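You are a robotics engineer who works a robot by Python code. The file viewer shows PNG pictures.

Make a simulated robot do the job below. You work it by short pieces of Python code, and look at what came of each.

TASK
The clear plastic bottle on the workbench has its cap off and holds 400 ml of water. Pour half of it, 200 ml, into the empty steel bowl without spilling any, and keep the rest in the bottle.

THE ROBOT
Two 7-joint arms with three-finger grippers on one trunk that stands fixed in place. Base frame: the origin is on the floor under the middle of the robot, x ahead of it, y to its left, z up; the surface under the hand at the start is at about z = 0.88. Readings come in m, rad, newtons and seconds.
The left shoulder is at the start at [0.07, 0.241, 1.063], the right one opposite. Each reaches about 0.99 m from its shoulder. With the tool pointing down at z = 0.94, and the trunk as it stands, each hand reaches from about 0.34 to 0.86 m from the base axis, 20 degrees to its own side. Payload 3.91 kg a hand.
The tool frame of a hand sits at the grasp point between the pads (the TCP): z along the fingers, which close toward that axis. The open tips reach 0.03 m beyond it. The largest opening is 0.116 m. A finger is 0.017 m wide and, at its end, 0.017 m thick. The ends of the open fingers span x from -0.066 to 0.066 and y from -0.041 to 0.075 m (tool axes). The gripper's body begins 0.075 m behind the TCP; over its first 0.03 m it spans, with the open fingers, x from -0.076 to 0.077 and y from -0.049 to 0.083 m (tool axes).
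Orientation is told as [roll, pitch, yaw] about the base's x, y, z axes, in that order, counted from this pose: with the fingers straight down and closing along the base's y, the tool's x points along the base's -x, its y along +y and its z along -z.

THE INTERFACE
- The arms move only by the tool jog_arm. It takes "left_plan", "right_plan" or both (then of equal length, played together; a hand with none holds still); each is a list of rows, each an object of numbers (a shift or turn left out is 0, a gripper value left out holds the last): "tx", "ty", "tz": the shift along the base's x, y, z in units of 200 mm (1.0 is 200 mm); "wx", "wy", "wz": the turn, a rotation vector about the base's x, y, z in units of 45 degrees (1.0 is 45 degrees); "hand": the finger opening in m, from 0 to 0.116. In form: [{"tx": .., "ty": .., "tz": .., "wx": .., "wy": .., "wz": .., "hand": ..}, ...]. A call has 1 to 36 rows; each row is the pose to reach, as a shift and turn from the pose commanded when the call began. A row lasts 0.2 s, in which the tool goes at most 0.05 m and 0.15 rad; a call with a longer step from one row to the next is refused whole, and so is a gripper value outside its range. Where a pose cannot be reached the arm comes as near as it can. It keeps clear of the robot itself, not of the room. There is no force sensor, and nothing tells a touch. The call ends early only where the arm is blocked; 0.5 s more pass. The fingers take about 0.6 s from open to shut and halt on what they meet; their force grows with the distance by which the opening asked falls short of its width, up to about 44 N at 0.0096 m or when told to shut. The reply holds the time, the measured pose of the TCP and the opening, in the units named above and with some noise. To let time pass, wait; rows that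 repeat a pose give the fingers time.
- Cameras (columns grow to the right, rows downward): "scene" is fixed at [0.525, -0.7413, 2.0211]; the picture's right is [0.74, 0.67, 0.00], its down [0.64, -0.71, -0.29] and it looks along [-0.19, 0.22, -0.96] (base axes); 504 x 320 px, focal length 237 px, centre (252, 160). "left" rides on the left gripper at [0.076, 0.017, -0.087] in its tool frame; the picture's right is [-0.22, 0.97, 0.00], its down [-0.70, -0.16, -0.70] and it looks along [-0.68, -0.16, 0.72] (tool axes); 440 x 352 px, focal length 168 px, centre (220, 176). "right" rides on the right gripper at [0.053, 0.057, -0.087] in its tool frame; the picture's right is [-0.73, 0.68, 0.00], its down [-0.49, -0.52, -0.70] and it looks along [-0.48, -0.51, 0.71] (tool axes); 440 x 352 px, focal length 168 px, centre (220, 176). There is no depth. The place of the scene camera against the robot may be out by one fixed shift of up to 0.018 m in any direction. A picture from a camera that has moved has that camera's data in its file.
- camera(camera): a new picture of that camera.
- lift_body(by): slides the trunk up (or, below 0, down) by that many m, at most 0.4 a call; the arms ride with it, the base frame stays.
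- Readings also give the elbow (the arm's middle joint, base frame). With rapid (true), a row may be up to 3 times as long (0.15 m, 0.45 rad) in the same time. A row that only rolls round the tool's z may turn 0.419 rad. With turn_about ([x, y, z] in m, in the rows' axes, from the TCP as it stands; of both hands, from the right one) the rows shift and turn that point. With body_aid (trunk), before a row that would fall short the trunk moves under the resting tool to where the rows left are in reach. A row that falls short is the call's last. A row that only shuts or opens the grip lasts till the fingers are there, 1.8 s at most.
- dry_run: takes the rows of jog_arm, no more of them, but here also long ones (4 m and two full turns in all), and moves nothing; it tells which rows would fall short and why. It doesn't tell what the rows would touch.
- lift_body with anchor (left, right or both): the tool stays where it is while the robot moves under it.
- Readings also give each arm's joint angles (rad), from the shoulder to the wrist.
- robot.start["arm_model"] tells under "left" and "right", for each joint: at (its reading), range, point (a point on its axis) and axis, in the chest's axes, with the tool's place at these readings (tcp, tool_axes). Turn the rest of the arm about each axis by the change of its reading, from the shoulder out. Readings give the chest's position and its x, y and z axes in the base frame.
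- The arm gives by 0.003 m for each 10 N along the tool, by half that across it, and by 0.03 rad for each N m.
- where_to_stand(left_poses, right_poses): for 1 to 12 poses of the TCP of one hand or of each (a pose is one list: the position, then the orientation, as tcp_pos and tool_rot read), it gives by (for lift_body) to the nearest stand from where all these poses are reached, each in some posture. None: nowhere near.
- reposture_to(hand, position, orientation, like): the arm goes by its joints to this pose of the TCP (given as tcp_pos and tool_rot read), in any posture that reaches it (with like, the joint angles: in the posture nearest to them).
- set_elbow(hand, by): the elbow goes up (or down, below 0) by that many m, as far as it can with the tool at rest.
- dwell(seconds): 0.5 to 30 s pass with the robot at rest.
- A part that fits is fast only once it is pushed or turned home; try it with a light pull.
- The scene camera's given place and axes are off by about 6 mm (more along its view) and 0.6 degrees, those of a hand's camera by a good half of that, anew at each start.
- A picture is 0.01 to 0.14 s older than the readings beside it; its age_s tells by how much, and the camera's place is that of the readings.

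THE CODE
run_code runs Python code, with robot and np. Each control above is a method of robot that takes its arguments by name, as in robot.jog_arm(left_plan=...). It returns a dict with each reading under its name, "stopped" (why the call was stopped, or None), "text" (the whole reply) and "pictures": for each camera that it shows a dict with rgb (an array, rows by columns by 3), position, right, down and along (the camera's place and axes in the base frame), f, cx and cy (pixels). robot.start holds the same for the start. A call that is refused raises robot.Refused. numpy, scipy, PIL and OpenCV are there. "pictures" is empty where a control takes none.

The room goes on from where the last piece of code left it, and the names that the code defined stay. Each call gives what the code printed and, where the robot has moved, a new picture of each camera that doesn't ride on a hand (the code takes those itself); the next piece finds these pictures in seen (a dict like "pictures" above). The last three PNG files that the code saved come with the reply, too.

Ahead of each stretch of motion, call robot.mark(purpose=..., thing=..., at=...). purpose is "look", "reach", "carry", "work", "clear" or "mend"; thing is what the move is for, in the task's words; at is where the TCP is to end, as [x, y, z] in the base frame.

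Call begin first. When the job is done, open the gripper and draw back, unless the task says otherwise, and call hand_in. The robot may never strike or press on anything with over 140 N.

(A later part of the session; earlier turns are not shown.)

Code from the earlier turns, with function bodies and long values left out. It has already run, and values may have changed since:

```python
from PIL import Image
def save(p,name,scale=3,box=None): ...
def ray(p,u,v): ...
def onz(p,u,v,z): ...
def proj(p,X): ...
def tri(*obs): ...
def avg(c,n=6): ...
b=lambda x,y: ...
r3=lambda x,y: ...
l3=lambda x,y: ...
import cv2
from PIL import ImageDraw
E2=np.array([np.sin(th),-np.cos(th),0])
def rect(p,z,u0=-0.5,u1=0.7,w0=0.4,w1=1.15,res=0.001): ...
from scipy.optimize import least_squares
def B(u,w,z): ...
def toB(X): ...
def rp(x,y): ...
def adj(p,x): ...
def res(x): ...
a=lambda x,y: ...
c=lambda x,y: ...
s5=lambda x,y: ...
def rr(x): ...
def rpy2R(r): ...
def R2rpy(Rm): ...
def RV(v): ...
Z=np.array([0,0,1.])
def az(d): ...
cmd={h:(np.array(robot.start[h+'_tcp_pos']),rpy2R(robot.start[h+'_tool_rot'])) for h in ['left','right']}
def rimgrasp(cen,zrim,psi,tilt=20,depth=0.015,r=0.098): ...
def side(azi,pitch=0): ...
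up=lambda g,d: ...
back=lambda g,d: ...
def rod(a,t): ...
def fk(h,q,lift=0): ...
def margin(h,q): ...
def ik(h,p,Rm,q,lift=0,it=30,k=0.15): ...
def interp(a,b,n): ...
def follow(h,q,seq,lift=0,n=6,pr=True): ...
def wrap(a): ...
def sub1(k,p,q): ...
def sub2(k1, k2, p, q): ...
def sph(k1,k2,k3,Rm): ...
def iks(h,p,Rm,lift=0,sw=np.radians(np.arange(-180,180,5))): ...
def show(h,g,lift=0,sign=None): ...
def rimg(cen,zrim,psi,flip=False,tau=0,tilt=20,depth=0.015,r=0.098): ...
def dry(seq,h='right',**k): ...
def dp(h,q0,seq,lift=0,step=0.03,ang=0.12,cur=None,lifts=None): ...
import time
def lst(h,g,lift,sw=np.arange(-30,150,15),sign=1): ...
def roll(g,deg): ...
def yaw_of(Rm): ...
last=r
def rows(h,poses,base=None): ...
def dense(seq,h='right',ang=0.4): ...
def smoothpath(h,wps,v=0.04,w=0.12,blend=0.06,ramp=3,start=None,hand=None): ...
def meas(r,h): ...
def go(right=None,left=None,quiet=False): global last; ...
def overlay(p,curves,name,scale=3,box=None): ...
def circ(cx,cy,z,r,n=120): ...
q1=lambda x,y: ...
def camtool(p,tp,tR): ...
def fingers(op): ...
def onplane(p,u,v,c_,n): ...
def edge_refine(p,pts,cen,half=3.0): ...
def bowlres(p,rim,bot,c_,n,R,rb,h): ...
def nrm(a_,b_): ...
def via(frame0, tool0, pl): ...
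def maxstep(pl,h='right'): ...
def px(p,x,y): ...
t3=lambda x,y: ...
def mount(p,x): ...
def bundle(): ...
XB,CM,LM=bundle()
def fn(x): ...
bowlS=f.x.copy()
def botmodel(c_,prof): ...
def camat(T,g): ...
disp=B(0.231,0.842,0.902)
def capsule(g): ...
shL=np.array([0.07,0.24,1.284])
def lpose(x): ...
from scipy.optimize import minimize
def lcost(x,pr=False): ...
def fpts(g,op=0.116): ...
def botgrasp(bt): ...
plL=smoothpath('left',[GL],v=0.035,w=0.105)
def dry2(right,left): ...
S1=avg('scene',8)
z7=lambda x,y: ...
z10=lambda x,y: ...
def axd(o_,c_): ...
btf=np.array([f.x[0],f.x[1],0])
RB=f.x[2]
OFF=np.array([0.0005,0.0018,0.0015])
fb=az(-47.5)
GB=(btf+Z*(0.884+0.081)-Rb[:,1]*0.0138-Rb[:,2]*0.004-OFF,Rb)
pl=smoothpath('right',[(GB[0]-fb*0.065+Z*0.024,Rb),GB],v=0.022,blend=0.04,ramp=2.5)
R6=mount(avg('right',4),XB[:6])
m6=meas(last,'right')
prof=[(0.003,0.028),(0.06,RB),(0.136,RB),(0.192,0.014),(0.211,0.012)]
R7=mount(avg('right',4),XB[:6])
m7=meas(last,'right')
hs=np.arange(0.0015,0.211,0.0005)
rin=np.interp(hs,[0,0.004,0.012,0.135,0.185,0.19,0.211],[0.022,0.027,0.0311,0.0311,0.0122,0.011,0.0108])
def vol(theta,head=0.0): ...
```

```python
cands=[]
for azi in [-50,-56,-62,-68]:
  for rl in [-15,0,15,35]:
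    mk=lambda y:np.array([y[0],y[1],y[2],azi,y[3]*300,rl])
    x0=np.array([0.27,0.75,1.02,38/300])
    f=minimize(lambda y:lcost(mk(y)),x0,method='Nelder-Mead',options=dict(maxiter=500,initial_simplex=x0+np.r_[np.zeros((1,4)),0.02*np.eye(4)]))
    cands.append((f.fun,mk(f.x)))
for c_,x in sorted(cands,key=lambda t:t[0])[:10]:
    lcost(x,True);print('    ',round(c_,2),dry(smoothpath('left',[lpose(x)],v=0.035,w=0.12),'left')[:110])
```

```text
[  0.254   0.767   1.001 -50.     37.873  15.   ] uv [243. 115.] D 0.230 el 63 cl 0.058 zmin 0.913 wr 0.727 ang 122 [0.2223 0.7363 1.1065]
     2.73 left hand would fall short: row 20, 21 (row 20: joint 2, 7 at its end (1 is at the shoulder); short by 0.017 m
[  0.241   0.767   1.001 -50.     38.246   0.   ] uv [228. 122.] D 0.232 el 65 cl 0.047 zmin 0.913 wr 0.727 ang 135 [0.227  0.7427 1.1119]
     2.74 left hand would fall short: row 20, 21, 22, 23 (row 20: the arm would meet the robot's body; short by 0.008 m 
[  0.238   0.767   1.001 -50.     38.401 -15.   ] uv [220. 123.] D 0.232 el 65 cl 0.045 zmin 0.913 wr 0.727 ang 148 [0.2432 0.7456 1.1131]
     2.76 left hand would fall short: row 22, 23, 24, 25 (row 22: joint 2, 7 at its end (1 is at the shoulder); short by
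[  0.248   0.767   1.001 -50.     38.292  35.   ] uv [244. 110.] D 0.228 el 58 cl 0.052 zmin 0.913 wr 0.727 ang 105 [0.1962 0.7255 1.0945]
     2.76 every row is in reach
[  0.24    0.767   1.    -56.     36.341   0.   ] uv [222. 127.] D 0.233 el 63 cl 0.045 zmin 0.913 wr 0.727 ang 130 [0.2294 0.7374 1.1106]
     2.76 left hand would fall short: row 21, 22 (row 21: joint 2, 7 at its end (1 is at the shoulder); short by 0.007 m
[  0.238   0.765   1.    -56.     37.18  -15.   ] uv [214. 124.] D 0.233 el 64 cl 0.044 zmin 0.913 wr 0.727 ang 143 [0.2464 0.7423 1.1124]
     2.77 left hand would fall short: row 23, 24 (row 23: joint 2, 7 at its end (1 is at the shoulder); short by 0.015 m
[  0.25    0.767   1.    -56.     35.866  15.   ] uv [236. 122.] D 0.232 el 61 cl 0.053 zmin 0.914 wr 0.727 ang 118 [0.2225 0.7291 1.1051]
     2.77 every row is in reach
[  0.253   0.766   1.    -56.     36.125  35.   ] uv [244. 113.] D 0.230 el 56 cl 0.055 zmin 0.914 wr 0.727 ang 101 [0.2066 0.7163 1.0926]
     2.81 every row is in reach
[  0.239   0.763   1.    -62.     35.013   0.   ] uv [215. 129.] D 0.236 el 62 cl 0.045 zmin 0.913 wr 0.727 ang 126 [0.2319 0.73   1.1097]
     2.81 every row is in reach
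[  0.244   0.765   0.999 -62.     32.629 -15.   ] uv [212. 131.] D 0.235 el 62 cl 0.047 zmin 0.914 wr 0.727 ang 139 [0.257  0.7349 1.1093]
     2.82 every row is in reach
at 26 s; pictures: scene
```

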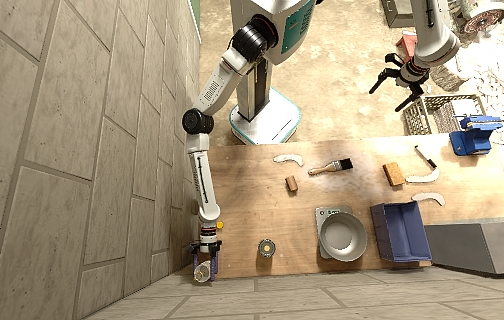

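```python
from scipy.spatial import cKDTree
GL=lpose([0.254,0.762,1.003,-54,37,30]);lcost(np.array([0.254,0.762,1.003,-54,37,30]),True)
FB=(btf+Z*0.965-OFF,np.eye(3))   # bottle frame in commanded coordinates
fp=az(-30);pd=az(60);RY=RV(Z*np.radians(17.5))
bowlpts=np.concatenate([circ(bowlS[0],bowlS[1],bowlS[2]-0.068*(1-t),0.06+0.041*t**0.55,200) for t in np.linspace(0,1,20)])
canpts=np.concatenate([circ(*LM['*can'][:2],z,r_,40) for z in np.linspace(0.884,0.959,8) for r_ in (0.01,0.025,0.038)])
TB=cKDTree(bowlpts);TC=cKDTree(canpts)
hh=np.arange(0,0.212,0.004);rout=np.interp(hh,[0,0.135,0.185,0.192,0.194,0.202,0.204,0.211],[0.032,0.032,0.0135,0.0135,0.017,0.017,0.013,0.0125])
botpts=np.concatenate([circ(0,0,h_-0.081,r_,30) for h_,r_ in zip(hh,rout)])
def handpts(op):
    C=[circ(*(az(a_)*(op/2+0.0085))[:2],z,0.0085 if z<0.025 else 0.003,12) for a_ in (90,210,330) for z in list(np.arange(-0.07,0.022,0.006))+[0.03]]
    for a_ in (90,210,330):
        for rr_ in np.arange(0.03,op/2+0.026,0.004):
            for s in (-0.014,0.014):
                for z in (-0.066,-0.085,-0.105): C.append((az(a_)*rr_+az(a_+90)*s+Z*z)[None])
    C+=[circ(0,0,z,0.055,24) for z in np.arange(-0.29,-0.08,0.015)]+[circ(0.053,0.057,z,0.025,12) for z in (-0.07,-0.09,-0.12)]
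    return np.concatenate(C)
HP=handpts(0.087);HL=handpts(0.116)@GL[1].T+GL[0];TLh=cKDTree(HL)
print('left hand: bowl',TB.query(HL)[0].min(),'zmin',HL[:,2].min(),toB(HL[HL[:,2].argmin()]))
def pourF(th,d=0.028,zm=None):
    Rm=RV(-fp*np.radians(th))@RY
    if zm is None: zm=0.056+0.085*np.cos(np.radians(min(th,90)))
    M=bowlS-pd*d+Z*zm-OFF
    return (M-Rm@Z*0.130,Rm)
def clear(F):
    g=via(FB,GB,[F])[0];A=np.r_[HP@g[1].T+g[0],botpts@F[1].T+F[0]]+OFF
    return 'bowl %.3f can %.3f left %.3f zmin %.3f wmax %.3f'%(TB.query(A)[0].min(),TC.query(A)[0].min(),TLh.query(A)[0].min(),A[:,2].min(),(A@E2).max())
for th_ in (50,60,70,76,82,88,92): print(th_,toB(pourF(th_)[0]),clear(pourF(th_)))
```

```text
[  0.254   0.762   1.003 -54.     37.     30.   ] uv [243. 110.] D 0.234 el 58 cl 0.058 zmin 0.916 wr 0.722 ang 106 [0.2098 0.7185 1.0995]
left hand: bowl 0.06878364325809515 zmin 0.9559950120662241 [0.1968 0.7551 0.956 ]
50 [0.1073 0.9808 0.9964] bowl 0.006 can 0.084 left 0.044 zmin 0.921 wmax 1.027
60 [0.0948 0.9842 1.0029] bowl 0.012 can 0.072 left 0.054 zmin 0.933 wmax 1.033
70 [0.0855 0.9867 1.01  ] bowl 0.006 can 0.066 left 0.062 zmin 0.942 wmax 1.036
76 [0.0817 0.9877 1.0145] bowl 0.003 can 0.063 left 0.066 zmin 0.949 wmax 1.038
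82 [0.0792 0.9884 1.0191] bowl 0.008 can 0.063 left 0.068 zmin 0.954 wmax 1.039
88 [0.078  0.9887 1.0238] bowl 0.010 can 0.066 left 0.070 zmin 0.957 wmax 1.040
92 [0.078  0.9887 1.0299] bowl 0.014 can 0.072 left 0.070 zmin 0.961 wmax 1.040
at 26 s; pictures: none, as the robot has not moved
```

```python
def pourF(th,d=0.028,zm=None,s=0.0):
    Rm=RV(-fp*np.radians(th))@RY
    M=bowlS-pd*d-fp*s+Z*zm-OFF
    return (M-Rm@Z*0.130,Rm)
def cb(F):
    g=via(FB,GB,[F])[0];A=np.r_[HP@g[1].T+g[0],botpts@F[1].T+F[0]]+OFF
    return TB.query(A)[0].min()
for d,s in [(0.015,0),(0.025,0),(0.035,0),(0.045,0),(0.025,0.015),(0.035,0.015),(0.04,0.01)]:
    out=[]
    for th_ in (60,70,76,82,88):
        zm=0.14
        while cb(pourF(th_,d,zm,s))>0.013: zm-=0.002
        out.append(round(zm+0.002,3))
    print(d,s,out)
```

```text
0.015 0 [0.104, 0.092, 0.086, 0.082, 0.074]
0.025 0 [0.1, 0.092, 0.088, 0.08, 0.068]
0.035 0 [0.1, 0.094, 0.086, 0.07, 0.058]
0.045 0 [0.1, 0.09, 0.074, 0.054, 0.042]
0.025 0.015 [0.1, 0.092, 0.084, 0.074, 0.064]
0.035 0.015 [0.1, 0.09, 0.08, 0.07, 0.056]
0.04 0.01 [0.1, 0.088, 0.078, 0.064, 0.044]
at 26 s; pictures: none, as the robot has not moved
```

```python
def PF(th): return pourF(th,0.035,np.interp(th,[40,55,60,70,76,82,88,92],[0.118,0.106,0.101,0.091,0.082,0.071,0.057,0.052]),0.012)
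def tiltF(p,th,yaw=17.5): return (p,RV(-fp*np.radians(th))@RV(Z*np.radians(yaw)))
wpsC=[(FB[0]-fb*0.015+Z*0.06,np.eye(3)),tiltF(B(-0.22,1.0,1.08),0,7),tiltF(B(-0.03,0.98,1.08),8,16),PF(55)]
fr=smoothpath('right',wpsC,v=0.03,w=0.09,blend=0.09,ramp=3.5,start=FB)
plC=via(FB,GB,fr)
for i,F in enumerate(fr): print(i,toB(F[0]),clear(F))
plC=[(GB[0],GB[1],0.080)]+[(p,Rm,None) for p,Rm,_ in plC]
plL=smoothpath('left',[GL],v=0.03,w=0.09)
print(len(plC),len(plL),maxstep(plC),dry2(plC,plL))
ext=[via(FB,GB,[PF(t)])[0] for t in (65,75,85,92)]
print(dry2(plC+ext,plL))
```

```text
0 [-0.3563  1.0508  0.9676] bowl 0.412 can 0.153 left 0.442 zmin 0.888 wmax 1.084
1 [-0.3561  1.0469  0.9834] bowl 0.413 can 0.156 left 0.439 zmin 0.904 wmax 1.080
2 [-0.3541  1.0403  1.0085] bowl 0.414 can 0.160 left 0.436 zmin 0.929 wmax 1.073
3 [-0.3369  1.0319  1.0305] bowl 0.402 can 0.148 left 0.422 zmin 0.951 wmax 1.065
4 [-0.3104  1.0245  1.0424] bowl 0.380 can 0.129 left 0.403 zmin 0.963 wmax 1.056
5 [-0.2835  1.0173  1.0535] bowl 0.359 can 0.113 left 0.383 zmin 0.974 wmax 1.048
6 [-0.2567  1.01    1.0647] bowl 0.336 can 0.098 left 0.364 zmin 0.985 wmax 1.041
7 [-0.2294  1.003   1.0749] bowl 0.313 can 0.076 left 0.345 zmin 0.995 wmax 1.034
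8 [-0.2003  0.9981  1.0797] bowl 0.289 can 0.056 left 0.322 zmin 1.000 wmax 1.029
9 [-0.1705  0.9948  1.08  ] bowl 0.263 can 0.042 left 0.297 zmin 0.999 wmax 1.026
10 [-0.1407  0.9917  1.08  ] bowl 0.235 can 0.040 left 0.272 zmin 0.999 wmax 1.024
11 [-0.1109  0.9885  1.08  ] bowl 0.207 can 0.039 left 0.248 zmin 0.998 wmax 1.021
12 [-0.0811  0.9854  1.08  ] bowl 0.179 can 0.039 left 0.223 zmin 0.998 wmax 1.018
13 [-0.0513  0.9823  1.0798] bowl 0.152 can 0.041 left 0.198 zmin 0.997 wmax 1.016
14 [-0.0238  0.9797  1.0749] bowl 0.127 can 0.040 left 0.172 zmin 0.991 wmax 1.015
15 [-0.0092  0.9788  1.0664] bowl 0.113 can 0.036 left 0.155 zmin 0.981 wmax 1.015
16 [0.004  0.978  1.0577] bowl 0.102 can 0.033 left 0.139 zmin 0.972 wmax 1.016
17 [0.0173 0.9772 1.049 ] bowl 0.092 can 0.033 left 0.124 zmin 0.964 wmax 1.017
18 [0.0305 0.9764 1.0403] bowl 0.083 can 0.034 left 0.109 zmin 0.956 wmax 1.018
19 [0.0437 0.9756 1.0317] bowl 0.070 can 0.038 left 0.095 zmin 0.949 wmax 1.019
20 [0.057  0.9749 1.023 ] bowl 0.052 can 0.045 left 0.082 zmin 0.943 wmax 1.019
21 [0.0702 0.9741 1.0143] bowl 0.037 can 0.052 left 0.070 zmin 0.937 wmax 1.020
22 [0.0818 0.9734 1.0067] bowl 0.025 can 0.060 left 0.062 zmin 0.933 wmax 1.020
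23 [0.0889 0.973  1.002 ] bowl 0.019 can 0.066 left 0.057 zmin 0.930 wmax 1.020
24 [0.0908 0.9729 1.0008] bowl 0.017 can 0.067 left 0.056 zmin 0.930 wmax 1.020
26 24 (np.float64(0.03), 0.09) every row is in reach
every row is in reach
at 26 s; pictures: scene
```

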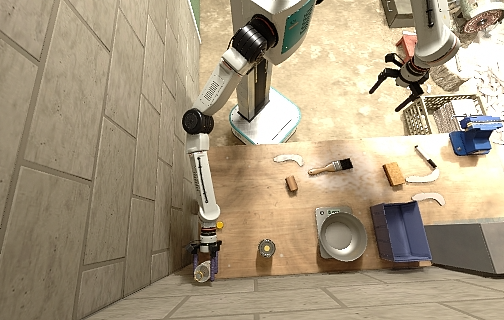

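```python
robot.mark(purpose='carry',thing='clear plastic bottle',at=[float(x) for x in plC[-1][0]])
go(right=plC,left=plL)
R8=mount(avg('right',4),XB[:6]);m8=meas(last,'right')
L8=avg('left',10)
def botworld(m):
    off=m7[1].T@(btf+Z*0.884-m7[0]);Rr=m[1]@m7[1].T;b0=m[0]+m[1]@off
    return np.concatenate([circ(0,0,h_,r_,40) for h_,r_ in prof])@Rr.T+b0
overlay(R8,[(botworld(m8),'red'),(circ(*bowlS,0.1008),'lime')],'a.png')
save(L8,'b.png',3)
uv=proj(L8,disp);print(uv)
save(L8,'c.png',14,(int(uv[0])-45,int(uv[1])-30,int(uv[0])+45,int(uv[1])+30))
```

```text
right 26 rows t 34.1 pos [ 0.7508 -0.6119  0.9914] err mm [-2.0667  2.5802  1.584 ] rot deg [0.06 0.17 0.08] open 0.0856 q [1.864, 0.785, 0.281, 1.457, -0.394, 1.33, 1.33] elbow [0.3369, -0.4958, 1.3322] chest z 1.2848
left 26 rows t 34.1 pos [ 0.718  -0.3577  1.0057] err mm [-0.4205  1.5102  2.7   ] rot deg [ 0.04 -0.01  0.1 ] open 0.1162 q [1.768, -0.428, 0.698, 0.888, -1.018, -0.127, 2.997] elbow [0.3966, 0.0658, 1.3249] chest z 1.2848
[243.7429 111.4335]
at 34 s; pictures: scene, a.png, b.png, c.png
```

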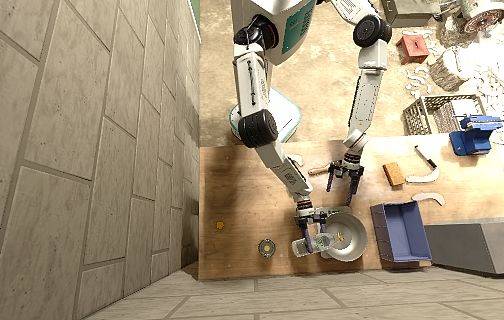

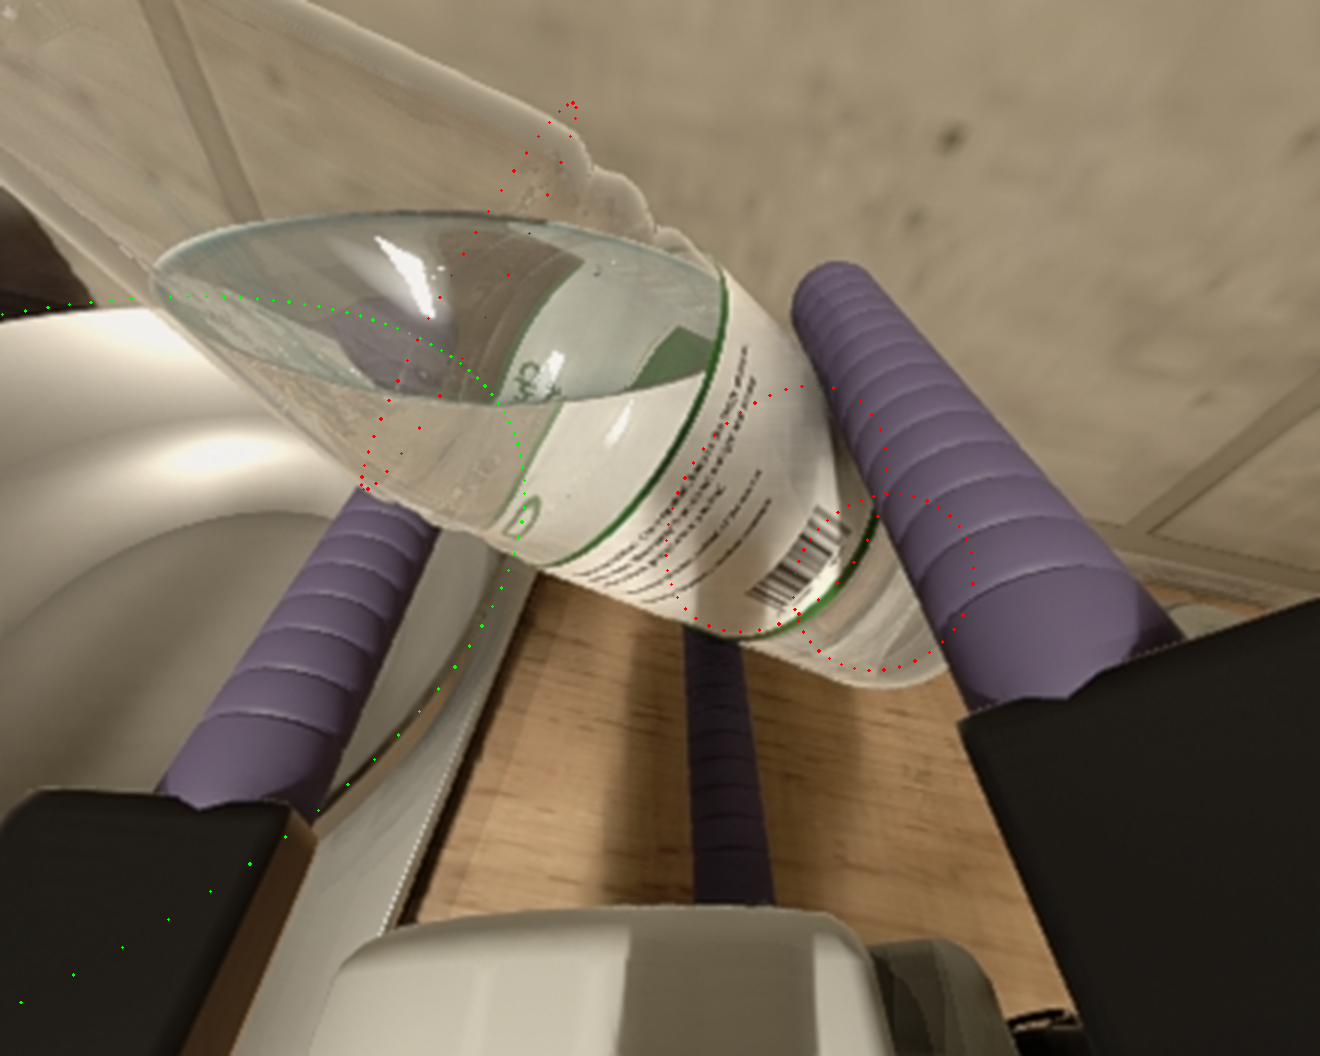

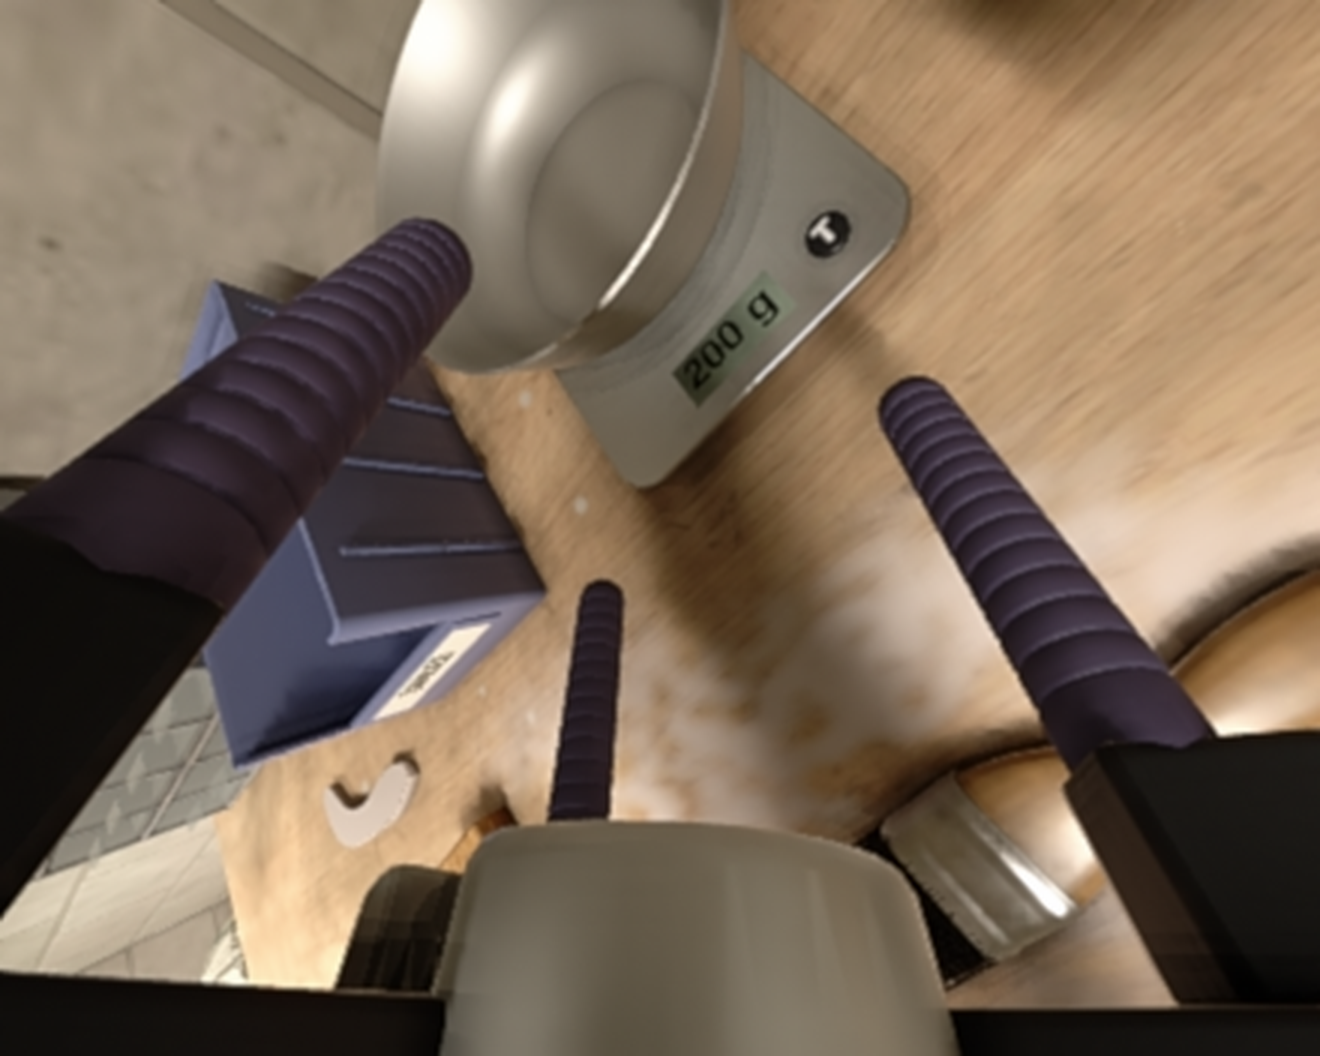

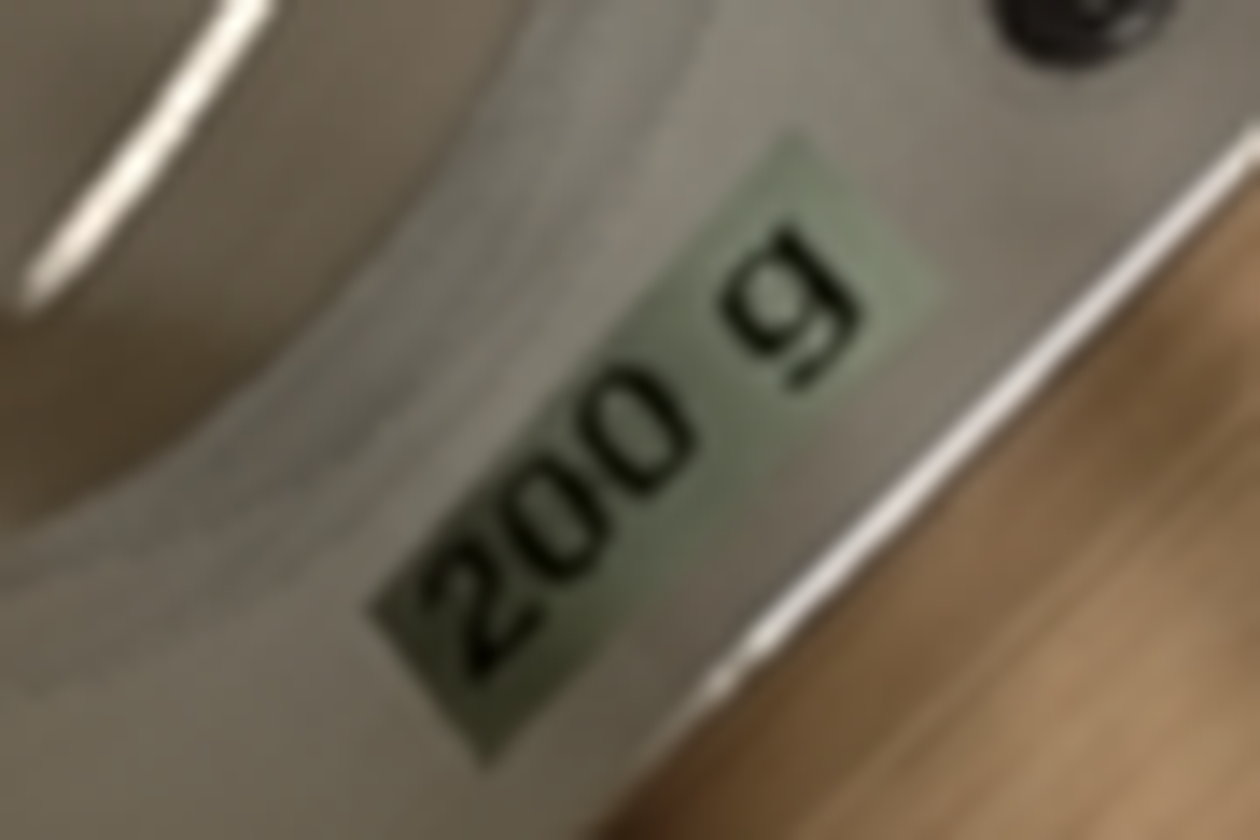

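```python
import glob,subprocess
from PIL import ImageFont
fonts=[f for d in ['/usr/share/fonts','/usr/local/share/fonts']+[p for p in __import__('sys').path if 'site-packages' in p or 'dist-packages' in p] for f in glob.glob(d+'/**/*.[ot]tf',recursive=True)]
print(len(fonts),fonts[:40])
x0_,y0_=int(uv[0])-45,int(uv[1])-30
corn=np.float32([[x0_+x/14,y0_+y/14] for x,y in [(362,608),(792,125),(952,285),(487,775)]])
DW,DH=192,80
Hh=cv2.getPerspectiveTransform(np.float32([[0,0],[DW,0],[DW,DH],[0,DH]]),corn)
gx,gy=np.meshgrid(np.arange(DW)+0.5,np.arange(DH)+0.5)
mp=cv2.perspectiveTransform(np.float32(np.stack([gx,gy],-1)),Hh)-0.5
def crop(rgb): return cv2.remap(rgb,mp[...,0],mp[...,1],cv2.INTER_CUBIC)
t0=time.time();one=robot.camera(camera='left');print(time.time()-t0,one['taken'],one['text'])
Image.fromarray(np.r_[crop(L8['rgb']),crop(one['pictures']['left']['rgb'])]).resize((DW*4,DH*8)).save('a.png')
S2=avg('scene',4);overlay(CM['S']|{'rgb':S2['rgb']},[(botworld(m8),'red'),(circ(*bowlS,0.1008),'lime')],'b.png',12,(280,195,385,272))
```

```text
0.3271970748901367  taken
at 34 s; pictures: a.png, b.png
```

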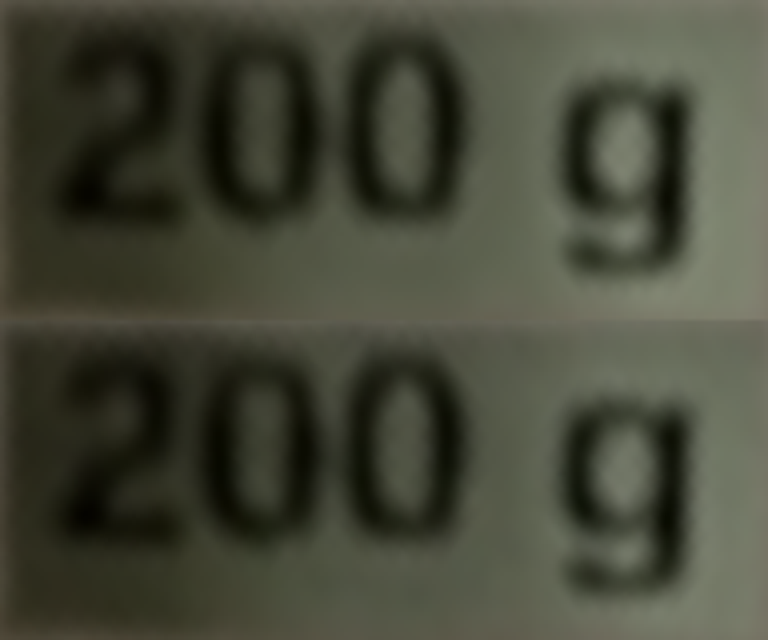

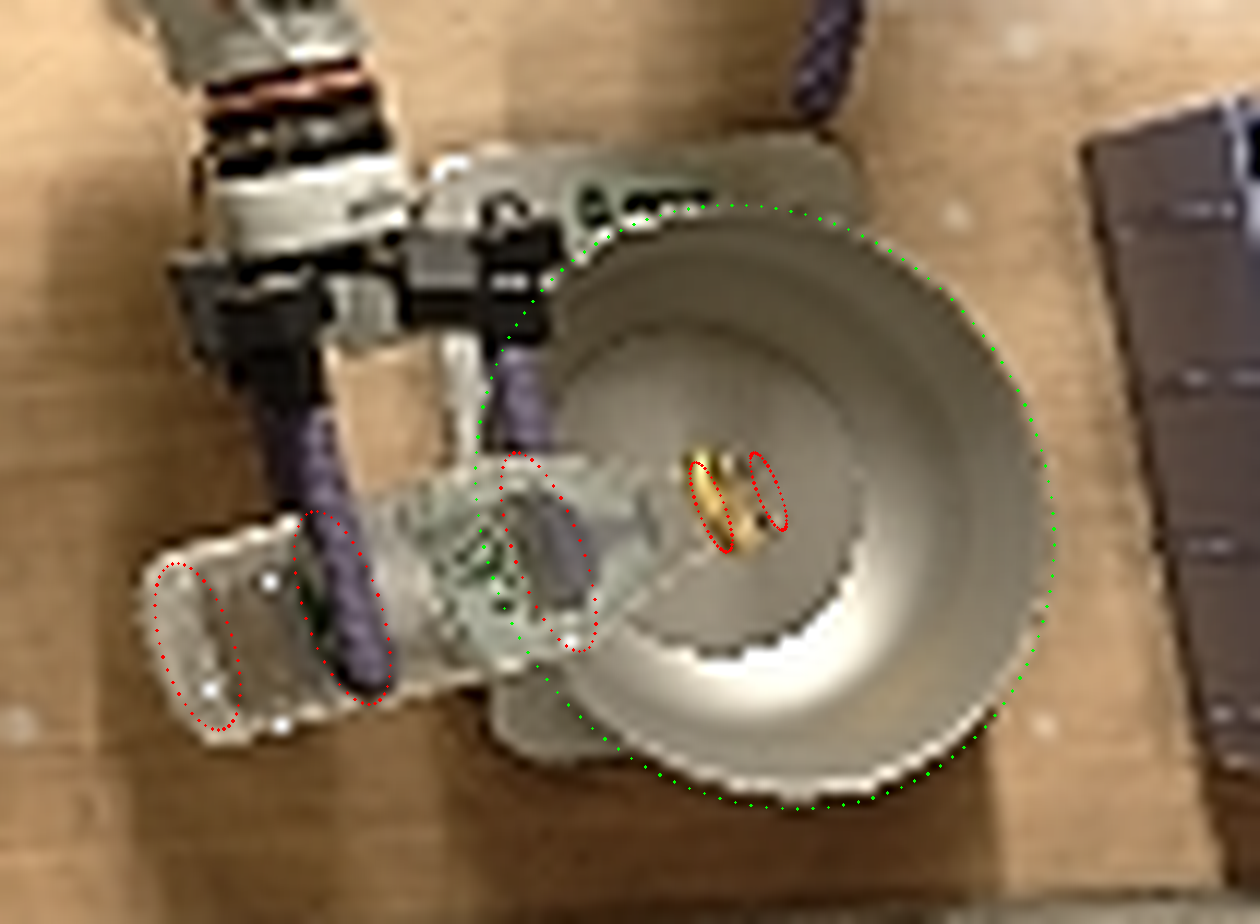

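```python
FONT=ImageFont.load_default(size=120)
def glyph(txt,stroke):
    im=Image.new('L',(520,200),0);ImageDraw.Draw(im).text((260,100),txt,font=FONT,fill=255,anchor='mm',stroke_width=stroke,stroke_fill=255)
    return np.asarray(im,np.float32)/255
def render(G,x):
    M=np.float32([[x[0],x[4],DW/2+x[2]-x[0]*260-x[4]*100],[x[5],x[1],DH/2+x[3]-x[1]*100-x[5]*260]])
    G=cv2.GaussianBlur(G,(0,0),1.2)
    return cv2.GaussianBlur(cv2.warpAffine(G,M,(DW,DH),flags=cv2.INTER_LINEAR),(0,0),abs(x[6]),sigmaY=abs(x[7]))
sl=(slice(5,74,2),slice(7,186,2))
xx,yy=(gx[sl]/DW*2-1).ravel(),(gy[sl]/DH*2-1).ravel()
PB=np.stack([xx**i*yy**j for i in range(5) for j in range(2)],1);PQ,_=np.linalg.qr(PB)
def feat(img):
    v=np.log(img.astype(np.float32).mean(2)[sl].ravel()+12);v=v-PQ@(PQ.T@v);return v/np.linalg.norm(v)
def tfeat(T):
    v=np.log(1-0.85*T[sl].ravel());v=v-PQ@(PQ.T@v);return v/np.linalg.norm(v)
y_=feat(crop(L8['rgb']));best=None
for st in (0,1,2,3,4,5):
    G=glyph('200 g',st)
    f=least_squares(lambda x:tfeat(render(G,x))-y_,[0.52,0.52,-2,-6,0,0,3,3],diff_step=None,x_scale=[.01,.01,1,1,.01,.01,.5,.5],jac=lambda x:np.stack([(tfeat(render(G,x+d))-tfeat(render(G,x-d)))/(2*d.sum()) for d in np.diag([.003,.003,.3,.3,.003,.003,.2,.2])],1))
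    sc=tfeat(render(G,f.x))@y_;print(st,sc,f.x)
    if best is None or sc>best[0]: best=(sc,st,f.x)
_,ST,XT=best
NUM=np.arange(150,520);TT=np.stack([tfeat(render(glyph('%d g'%n,ST),XT)) for n in NUM])
def ocr(rgb):
    s=TT@feat(crop(rgb));i=np.argsort(-s)[:2];return int(NUM[i[0]]),float(s[i[0]]),int(NUM[i[1]]),float(s[i[1]])
print(ocr(one['pictures']['left']['rgb']),[FONT.getlength(str(d)) for d in range(10)])
Image.fromarray(np.r_[crop(L8['rgb'])[...,1]*2,(255-255*render(glyph('200 g',ST),XT)).astype(np.uint8),(255-255*render(glyph('371 g',ST),XT)).astype(np.uint8)]).resize((DW*3,DH*9)).save('a.png')
```

```text
0 0.8495794571437033 [ 0.5388  0.497  -4.0162 -9.3531  0.0148  0.0059  3.1778  3.91  ]
1 0.8471383968790706 [ 0.5393  0.4952 -4.0184 -9.3229  0.0148  0.0058  3.0038  3.9339]
2 0.8434601804613978 [ 0.5394  0.4948 -4.0272 -9.3185  0.0151  0.0056  2.7787  3.8659]
3 0.8386149795222321 [ 0.5393  0.4941 -4.041  -9.3182  0.0156  0.0053  2.4447  3.7208]
4 0.8338950218416212 [ 0.5389  0.4934 -4.0719 -9.307   0.0155  0.0052  1.882   3.5402]
5 0.825184788362567 [ 0.5383  0.4926 -4.1045 -9.2911  0.0157  0.0055  1.5457  3.5137]
(266, 0.8578652439529372, 296, 0.8553243527057198) [70.0, 70.0, 70.0, 70.0, 70.0, 70.0, 70.0, 70.0, 70.0, 70.0]
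at 34 s; pictures: a.png
```

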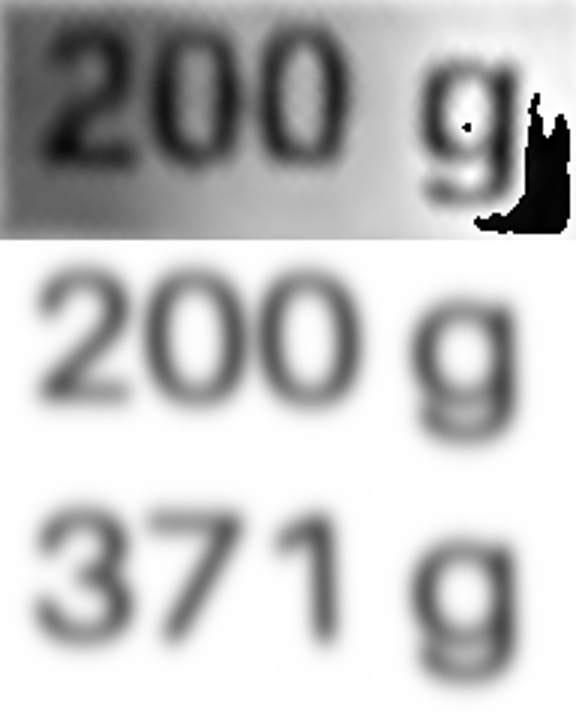

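```python
GL_={(d,st):glyph(str(d),st) for d in range(10) for st in range(0,7)}
def rd(n,x,st):
    T=0
    for k,ch in enumerate(str(n)):
        T=T+render(GL_[(int(ch),st)],[x[0],x[1],x[2]+(k-1)*x[8],x[3]+(k-1)*x[9],x[4],0,x[6],x[7]])
    return np.clip(T,0,1)
sl=(slice(4,64,2),slice(7,128,2))
xx,yy=(gx[sl]/128*2-1).ravel(),(gy[sl]/64*2-1).ravel()
PB=np.stack([xx**i*yy**j for i in range(4) for j in range(2)],1);PQ,_=np.linalg.qr(PB)
y_=feat(crop(L8['rgb']));best=None;dd=np.diag([.003,.003,.3,.3,.003,.003,.2,.2,.2,.2])
for st in (0,2,3,4,5,6):
    f=least_squares(lambda x:tfeat(rd(200,x,st))-y_,[0.43,0.5,-31,-9,0,0,3,3,36,0],x_scale=np.diag(dd),jac=lambda x:np.stack([(tfeat(rd(200,x+d,st))-tfeat(rd(200,x-d,st)))/(2*d.sum()) for d in dd],1))
    sc=tfeat(rd(200,f.x,st))@y_;print(st,sc,f.x)
    if best is None or sc>best[0]: best=(sc,st,f.x)
_,ST,XT=best
TT=np.stack([tfeat(rd(n,XT,ST)) for n in NUM])
for i in range(3):
    o=robot.camera(camera='left');print(ocr(o['pictures']['left']['rgb']),o['text'],o['pictures']['left']['age_s'])
```

```text
0 0.9507404235932159 [  0.4693   0.5088 -31.007  -10.3312  -0.0117  -0.9147   2.9089   4.2671
  35.8636   0.2903]
2 0.9482130288016737 [  0.4701   0.5075 -31.0255 -10.3108  -0.0129   6.3943   2.6233   4.3057
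  35.8965   0.2462]
3 0.947183509563826 [  0.4696   0.5074 -31.0315 -10.3009  -0.013    2.7396   2.4226   4.2279
  35.9036   0.2393]
4 0.9460856485813077 [  0.4687   0.5073 -31.034  -10.297   -0.0125 -13.7032   2.1715   4.1187
  35.9028   0.2408]
5 0.9438179223028088 [  0.4673   0.5076 -31.0324 -10.3009  -0.0122  -4.5696   2.0152   4.0646
  35.8964   0.2124]
6 0.9387899904600635 [  0.4645   0.5085 -31.0323 -10.34    -0.0119   3.4247   2.0335   4.1658
  35.8855   0.238 ]
(200, 0.9502332759545712, 260, 0.9195007482780289) taken 0.026
(200, 0.9516992848908771, 260, 0.9205957486737633) taken 0.026
(200, 0.9492099855832472, 260, 0.9203215495334159) taken 0.026
at 34 s; pictures: none, as the robot has not moved
```

```python
def TP(th): g=via(FB,GB,[PF(th)])[0];return (g[0],g[1],None)
robot.mark(purpose='work',thing='water from the clear plastic bottle into the steel bowl',at=[float(x) for x in TP(85)[0]])
ths=[56,58.5,62,65.5,68.5,71,72.7,73.9,74.7]+list(np.linspace(75.2,84.5,24))
r=go(right=[TP(t) for t in ths])
LOG=[];t0=time.time();tc0=r['clock']
def shot():
    p=robot.camera(camera='left')['pictures']['left'];o=ocr(p['rgb']);LOG.append((time.time()-t0,o,p['rgb']));return o[0]
Rflow=None
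for i in range(14):
    v=shot()
    if i==1: Rflow=robot.camera(camera='right')['pictures']['right']
    if len(LOG)>=2 and min(LOG[-1][1][0],LOG[-2][1][0])>=365: break
nh=len(LOG)
r=go(right=[TP(82.5),TP(80),TP(79)])
for i in range(5): shot()
print(nh,[(round(l[0],2),l[1][0],round(l[1][1],2)) for l in LOG])
def sheet(L,name,cols=5):
    ims=[np.clip(crop(l[2]).astype(float)*1.7,0,255).astype(np.uint8) for l in L]
    while len(ims)%cols: ims.append(ims[0]*0)
    A=np.concatenate([np.concatenate(ims[i:i+cols],1) for i in range(0,len(ims),cols)],0);Image.fromarray(A).save(name)
sheet(LOG,'a.png')
Image.fromarray(np.concatenate([LOG[0][2],LOG[nh-1][2],LOG[-1][2]],1)[:200]).resize((1980,300),Image.LANCZOS).save('b.png')
if Rflow: save(Rflow,'c.png',2)
```

```text
right 33 rows t 40.9 pos [ 0.7384 -0.6375  1.0093] err mm [0.2365 2.4469 0.9105] rot deg [ 0.45  0.11 -0.1 ] open 0.0856 q [1.923, 0.686, 0.08, 1.466, -0.36, 1.396, 0.962] elbow [0.3546, -0.4764, 1.3503] chest z 1.2848
right 3 rows t 53.3 pos [ 0.7384 -0.6342  1.0093] err mm [-1.3099  3.0684  1.6795] rot deg [ 0.01  0.12 -0.06] open 0.0856 q [1.925, 0.71, 0.112, 1.473, -0.37, 1.386, 1.023] elbow [0.3447, -0.479, 1.3524] chest z 1.2848
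14 [(5.9, 279, 0.93), (13.24, 293, 0.92), (26.19, 308, 0.94), (32.41, 314, 0.86), (39.17, 319, 0.87), (45.19, 322, 0.87), (52.41, 326, 0.9), (59.04, 329, 0.91), (68.82, 330, 0.94), (76.6, 333, 0.92), (83.57, 335, 0.9), (89.91, 337, 0.91), (96.75, 339, 0.92), (103.27, 341, 0.85), (121.44, 330, 0.94), (121.94, 330, 0.93), (122.31, 330, 0.93), (122.73, 330, 0.93), (123.12, 330, 0.94)]
at 54 s; pictures: scene, a.png, b.png, c.png
```

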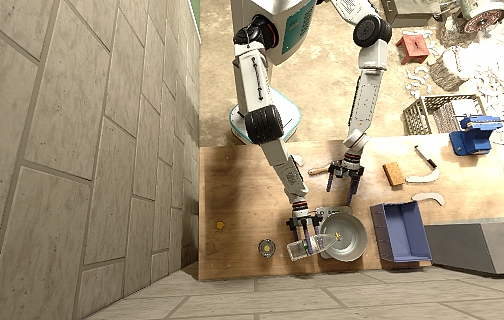

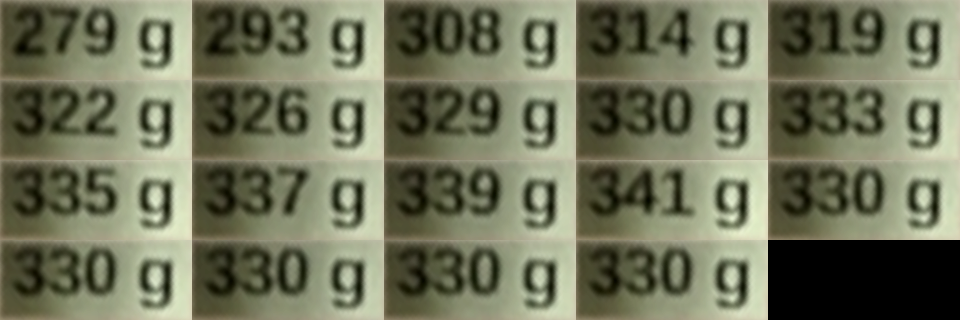

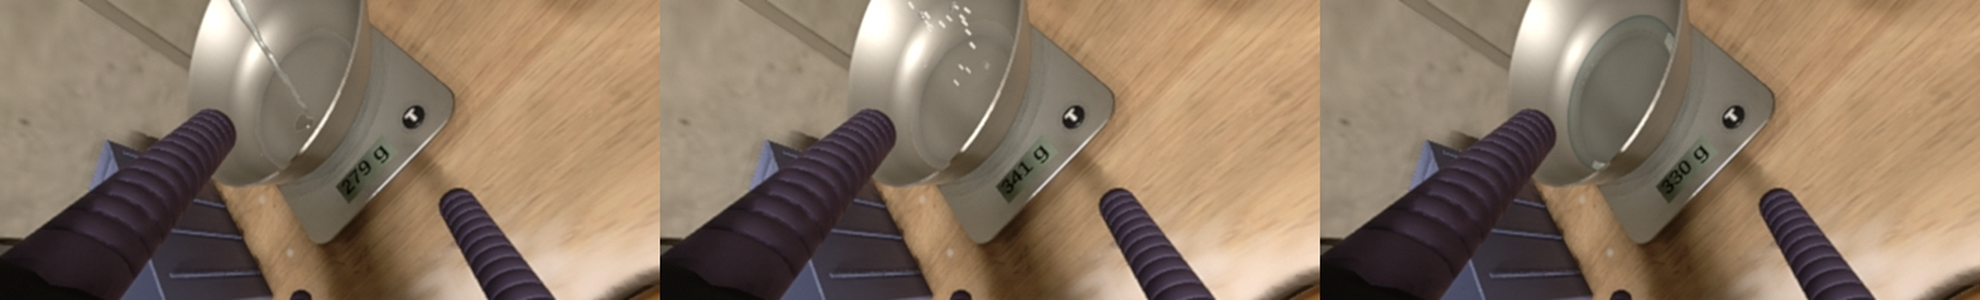

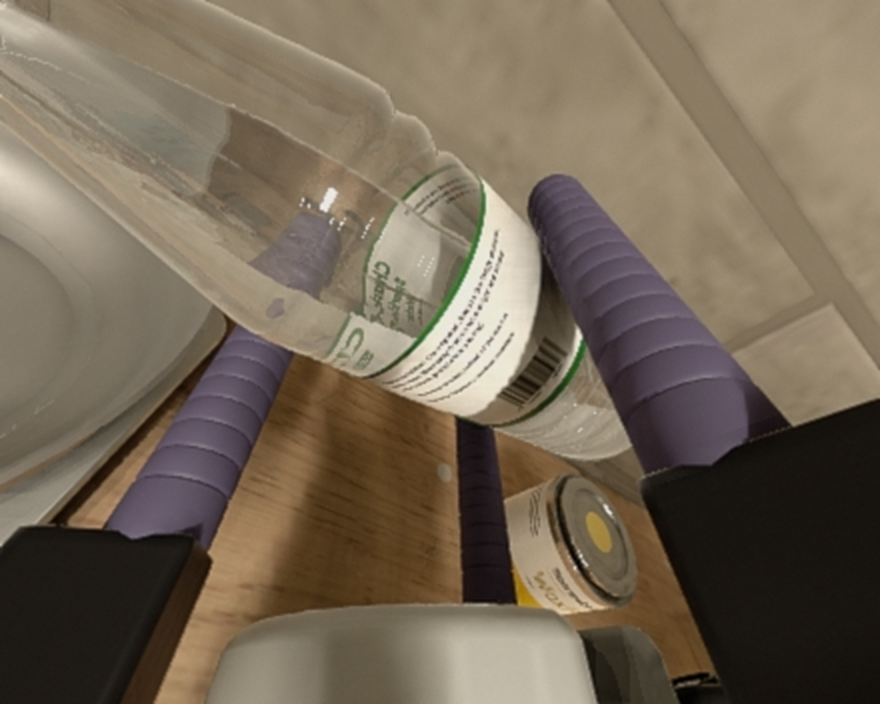

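```python
def tile(frames,box,cols,scale,name):
    ims=[f[box[1]:box[3],box[0]:box[2]] for f in frames]
    while len(ims)%cols: ims.append(ims[0]*0)
    A=np.concatenate([np.concatenate(ims[i:i+cols],1) for i in range(0,len(ims),cols)],0)
    Image.fromarray(A).resize((A.shape[1]*scale,A.shape[0]*scale),Image.LANCZOS).save(name)
tile([l[2] for l in LOG[:15]],(115,0,275,135),5,2,'a.png')
R9=mount(avg('right',4),XB[:6]);m9=meas(last,'right');save(R9,'b.png',3)
S3=avg('scene',6)
tile([S1['rgb'],S3['rgb']],(275,190,385,280),2,8,'c.png')
print([ocr(robot.camera(camera='left')['pictures']['left']['rgb']) for i in range(3)])
```

```text
[(330, 0.9369606093592185, 339, 0.895849089125105), (330, 0.9356883180363812, 339, 0.8952453934392964), (330, 0.9348838833954337, 339, 0.8934509523088261)]
at 54 s; pictures: a.png, b.png, c.png
```

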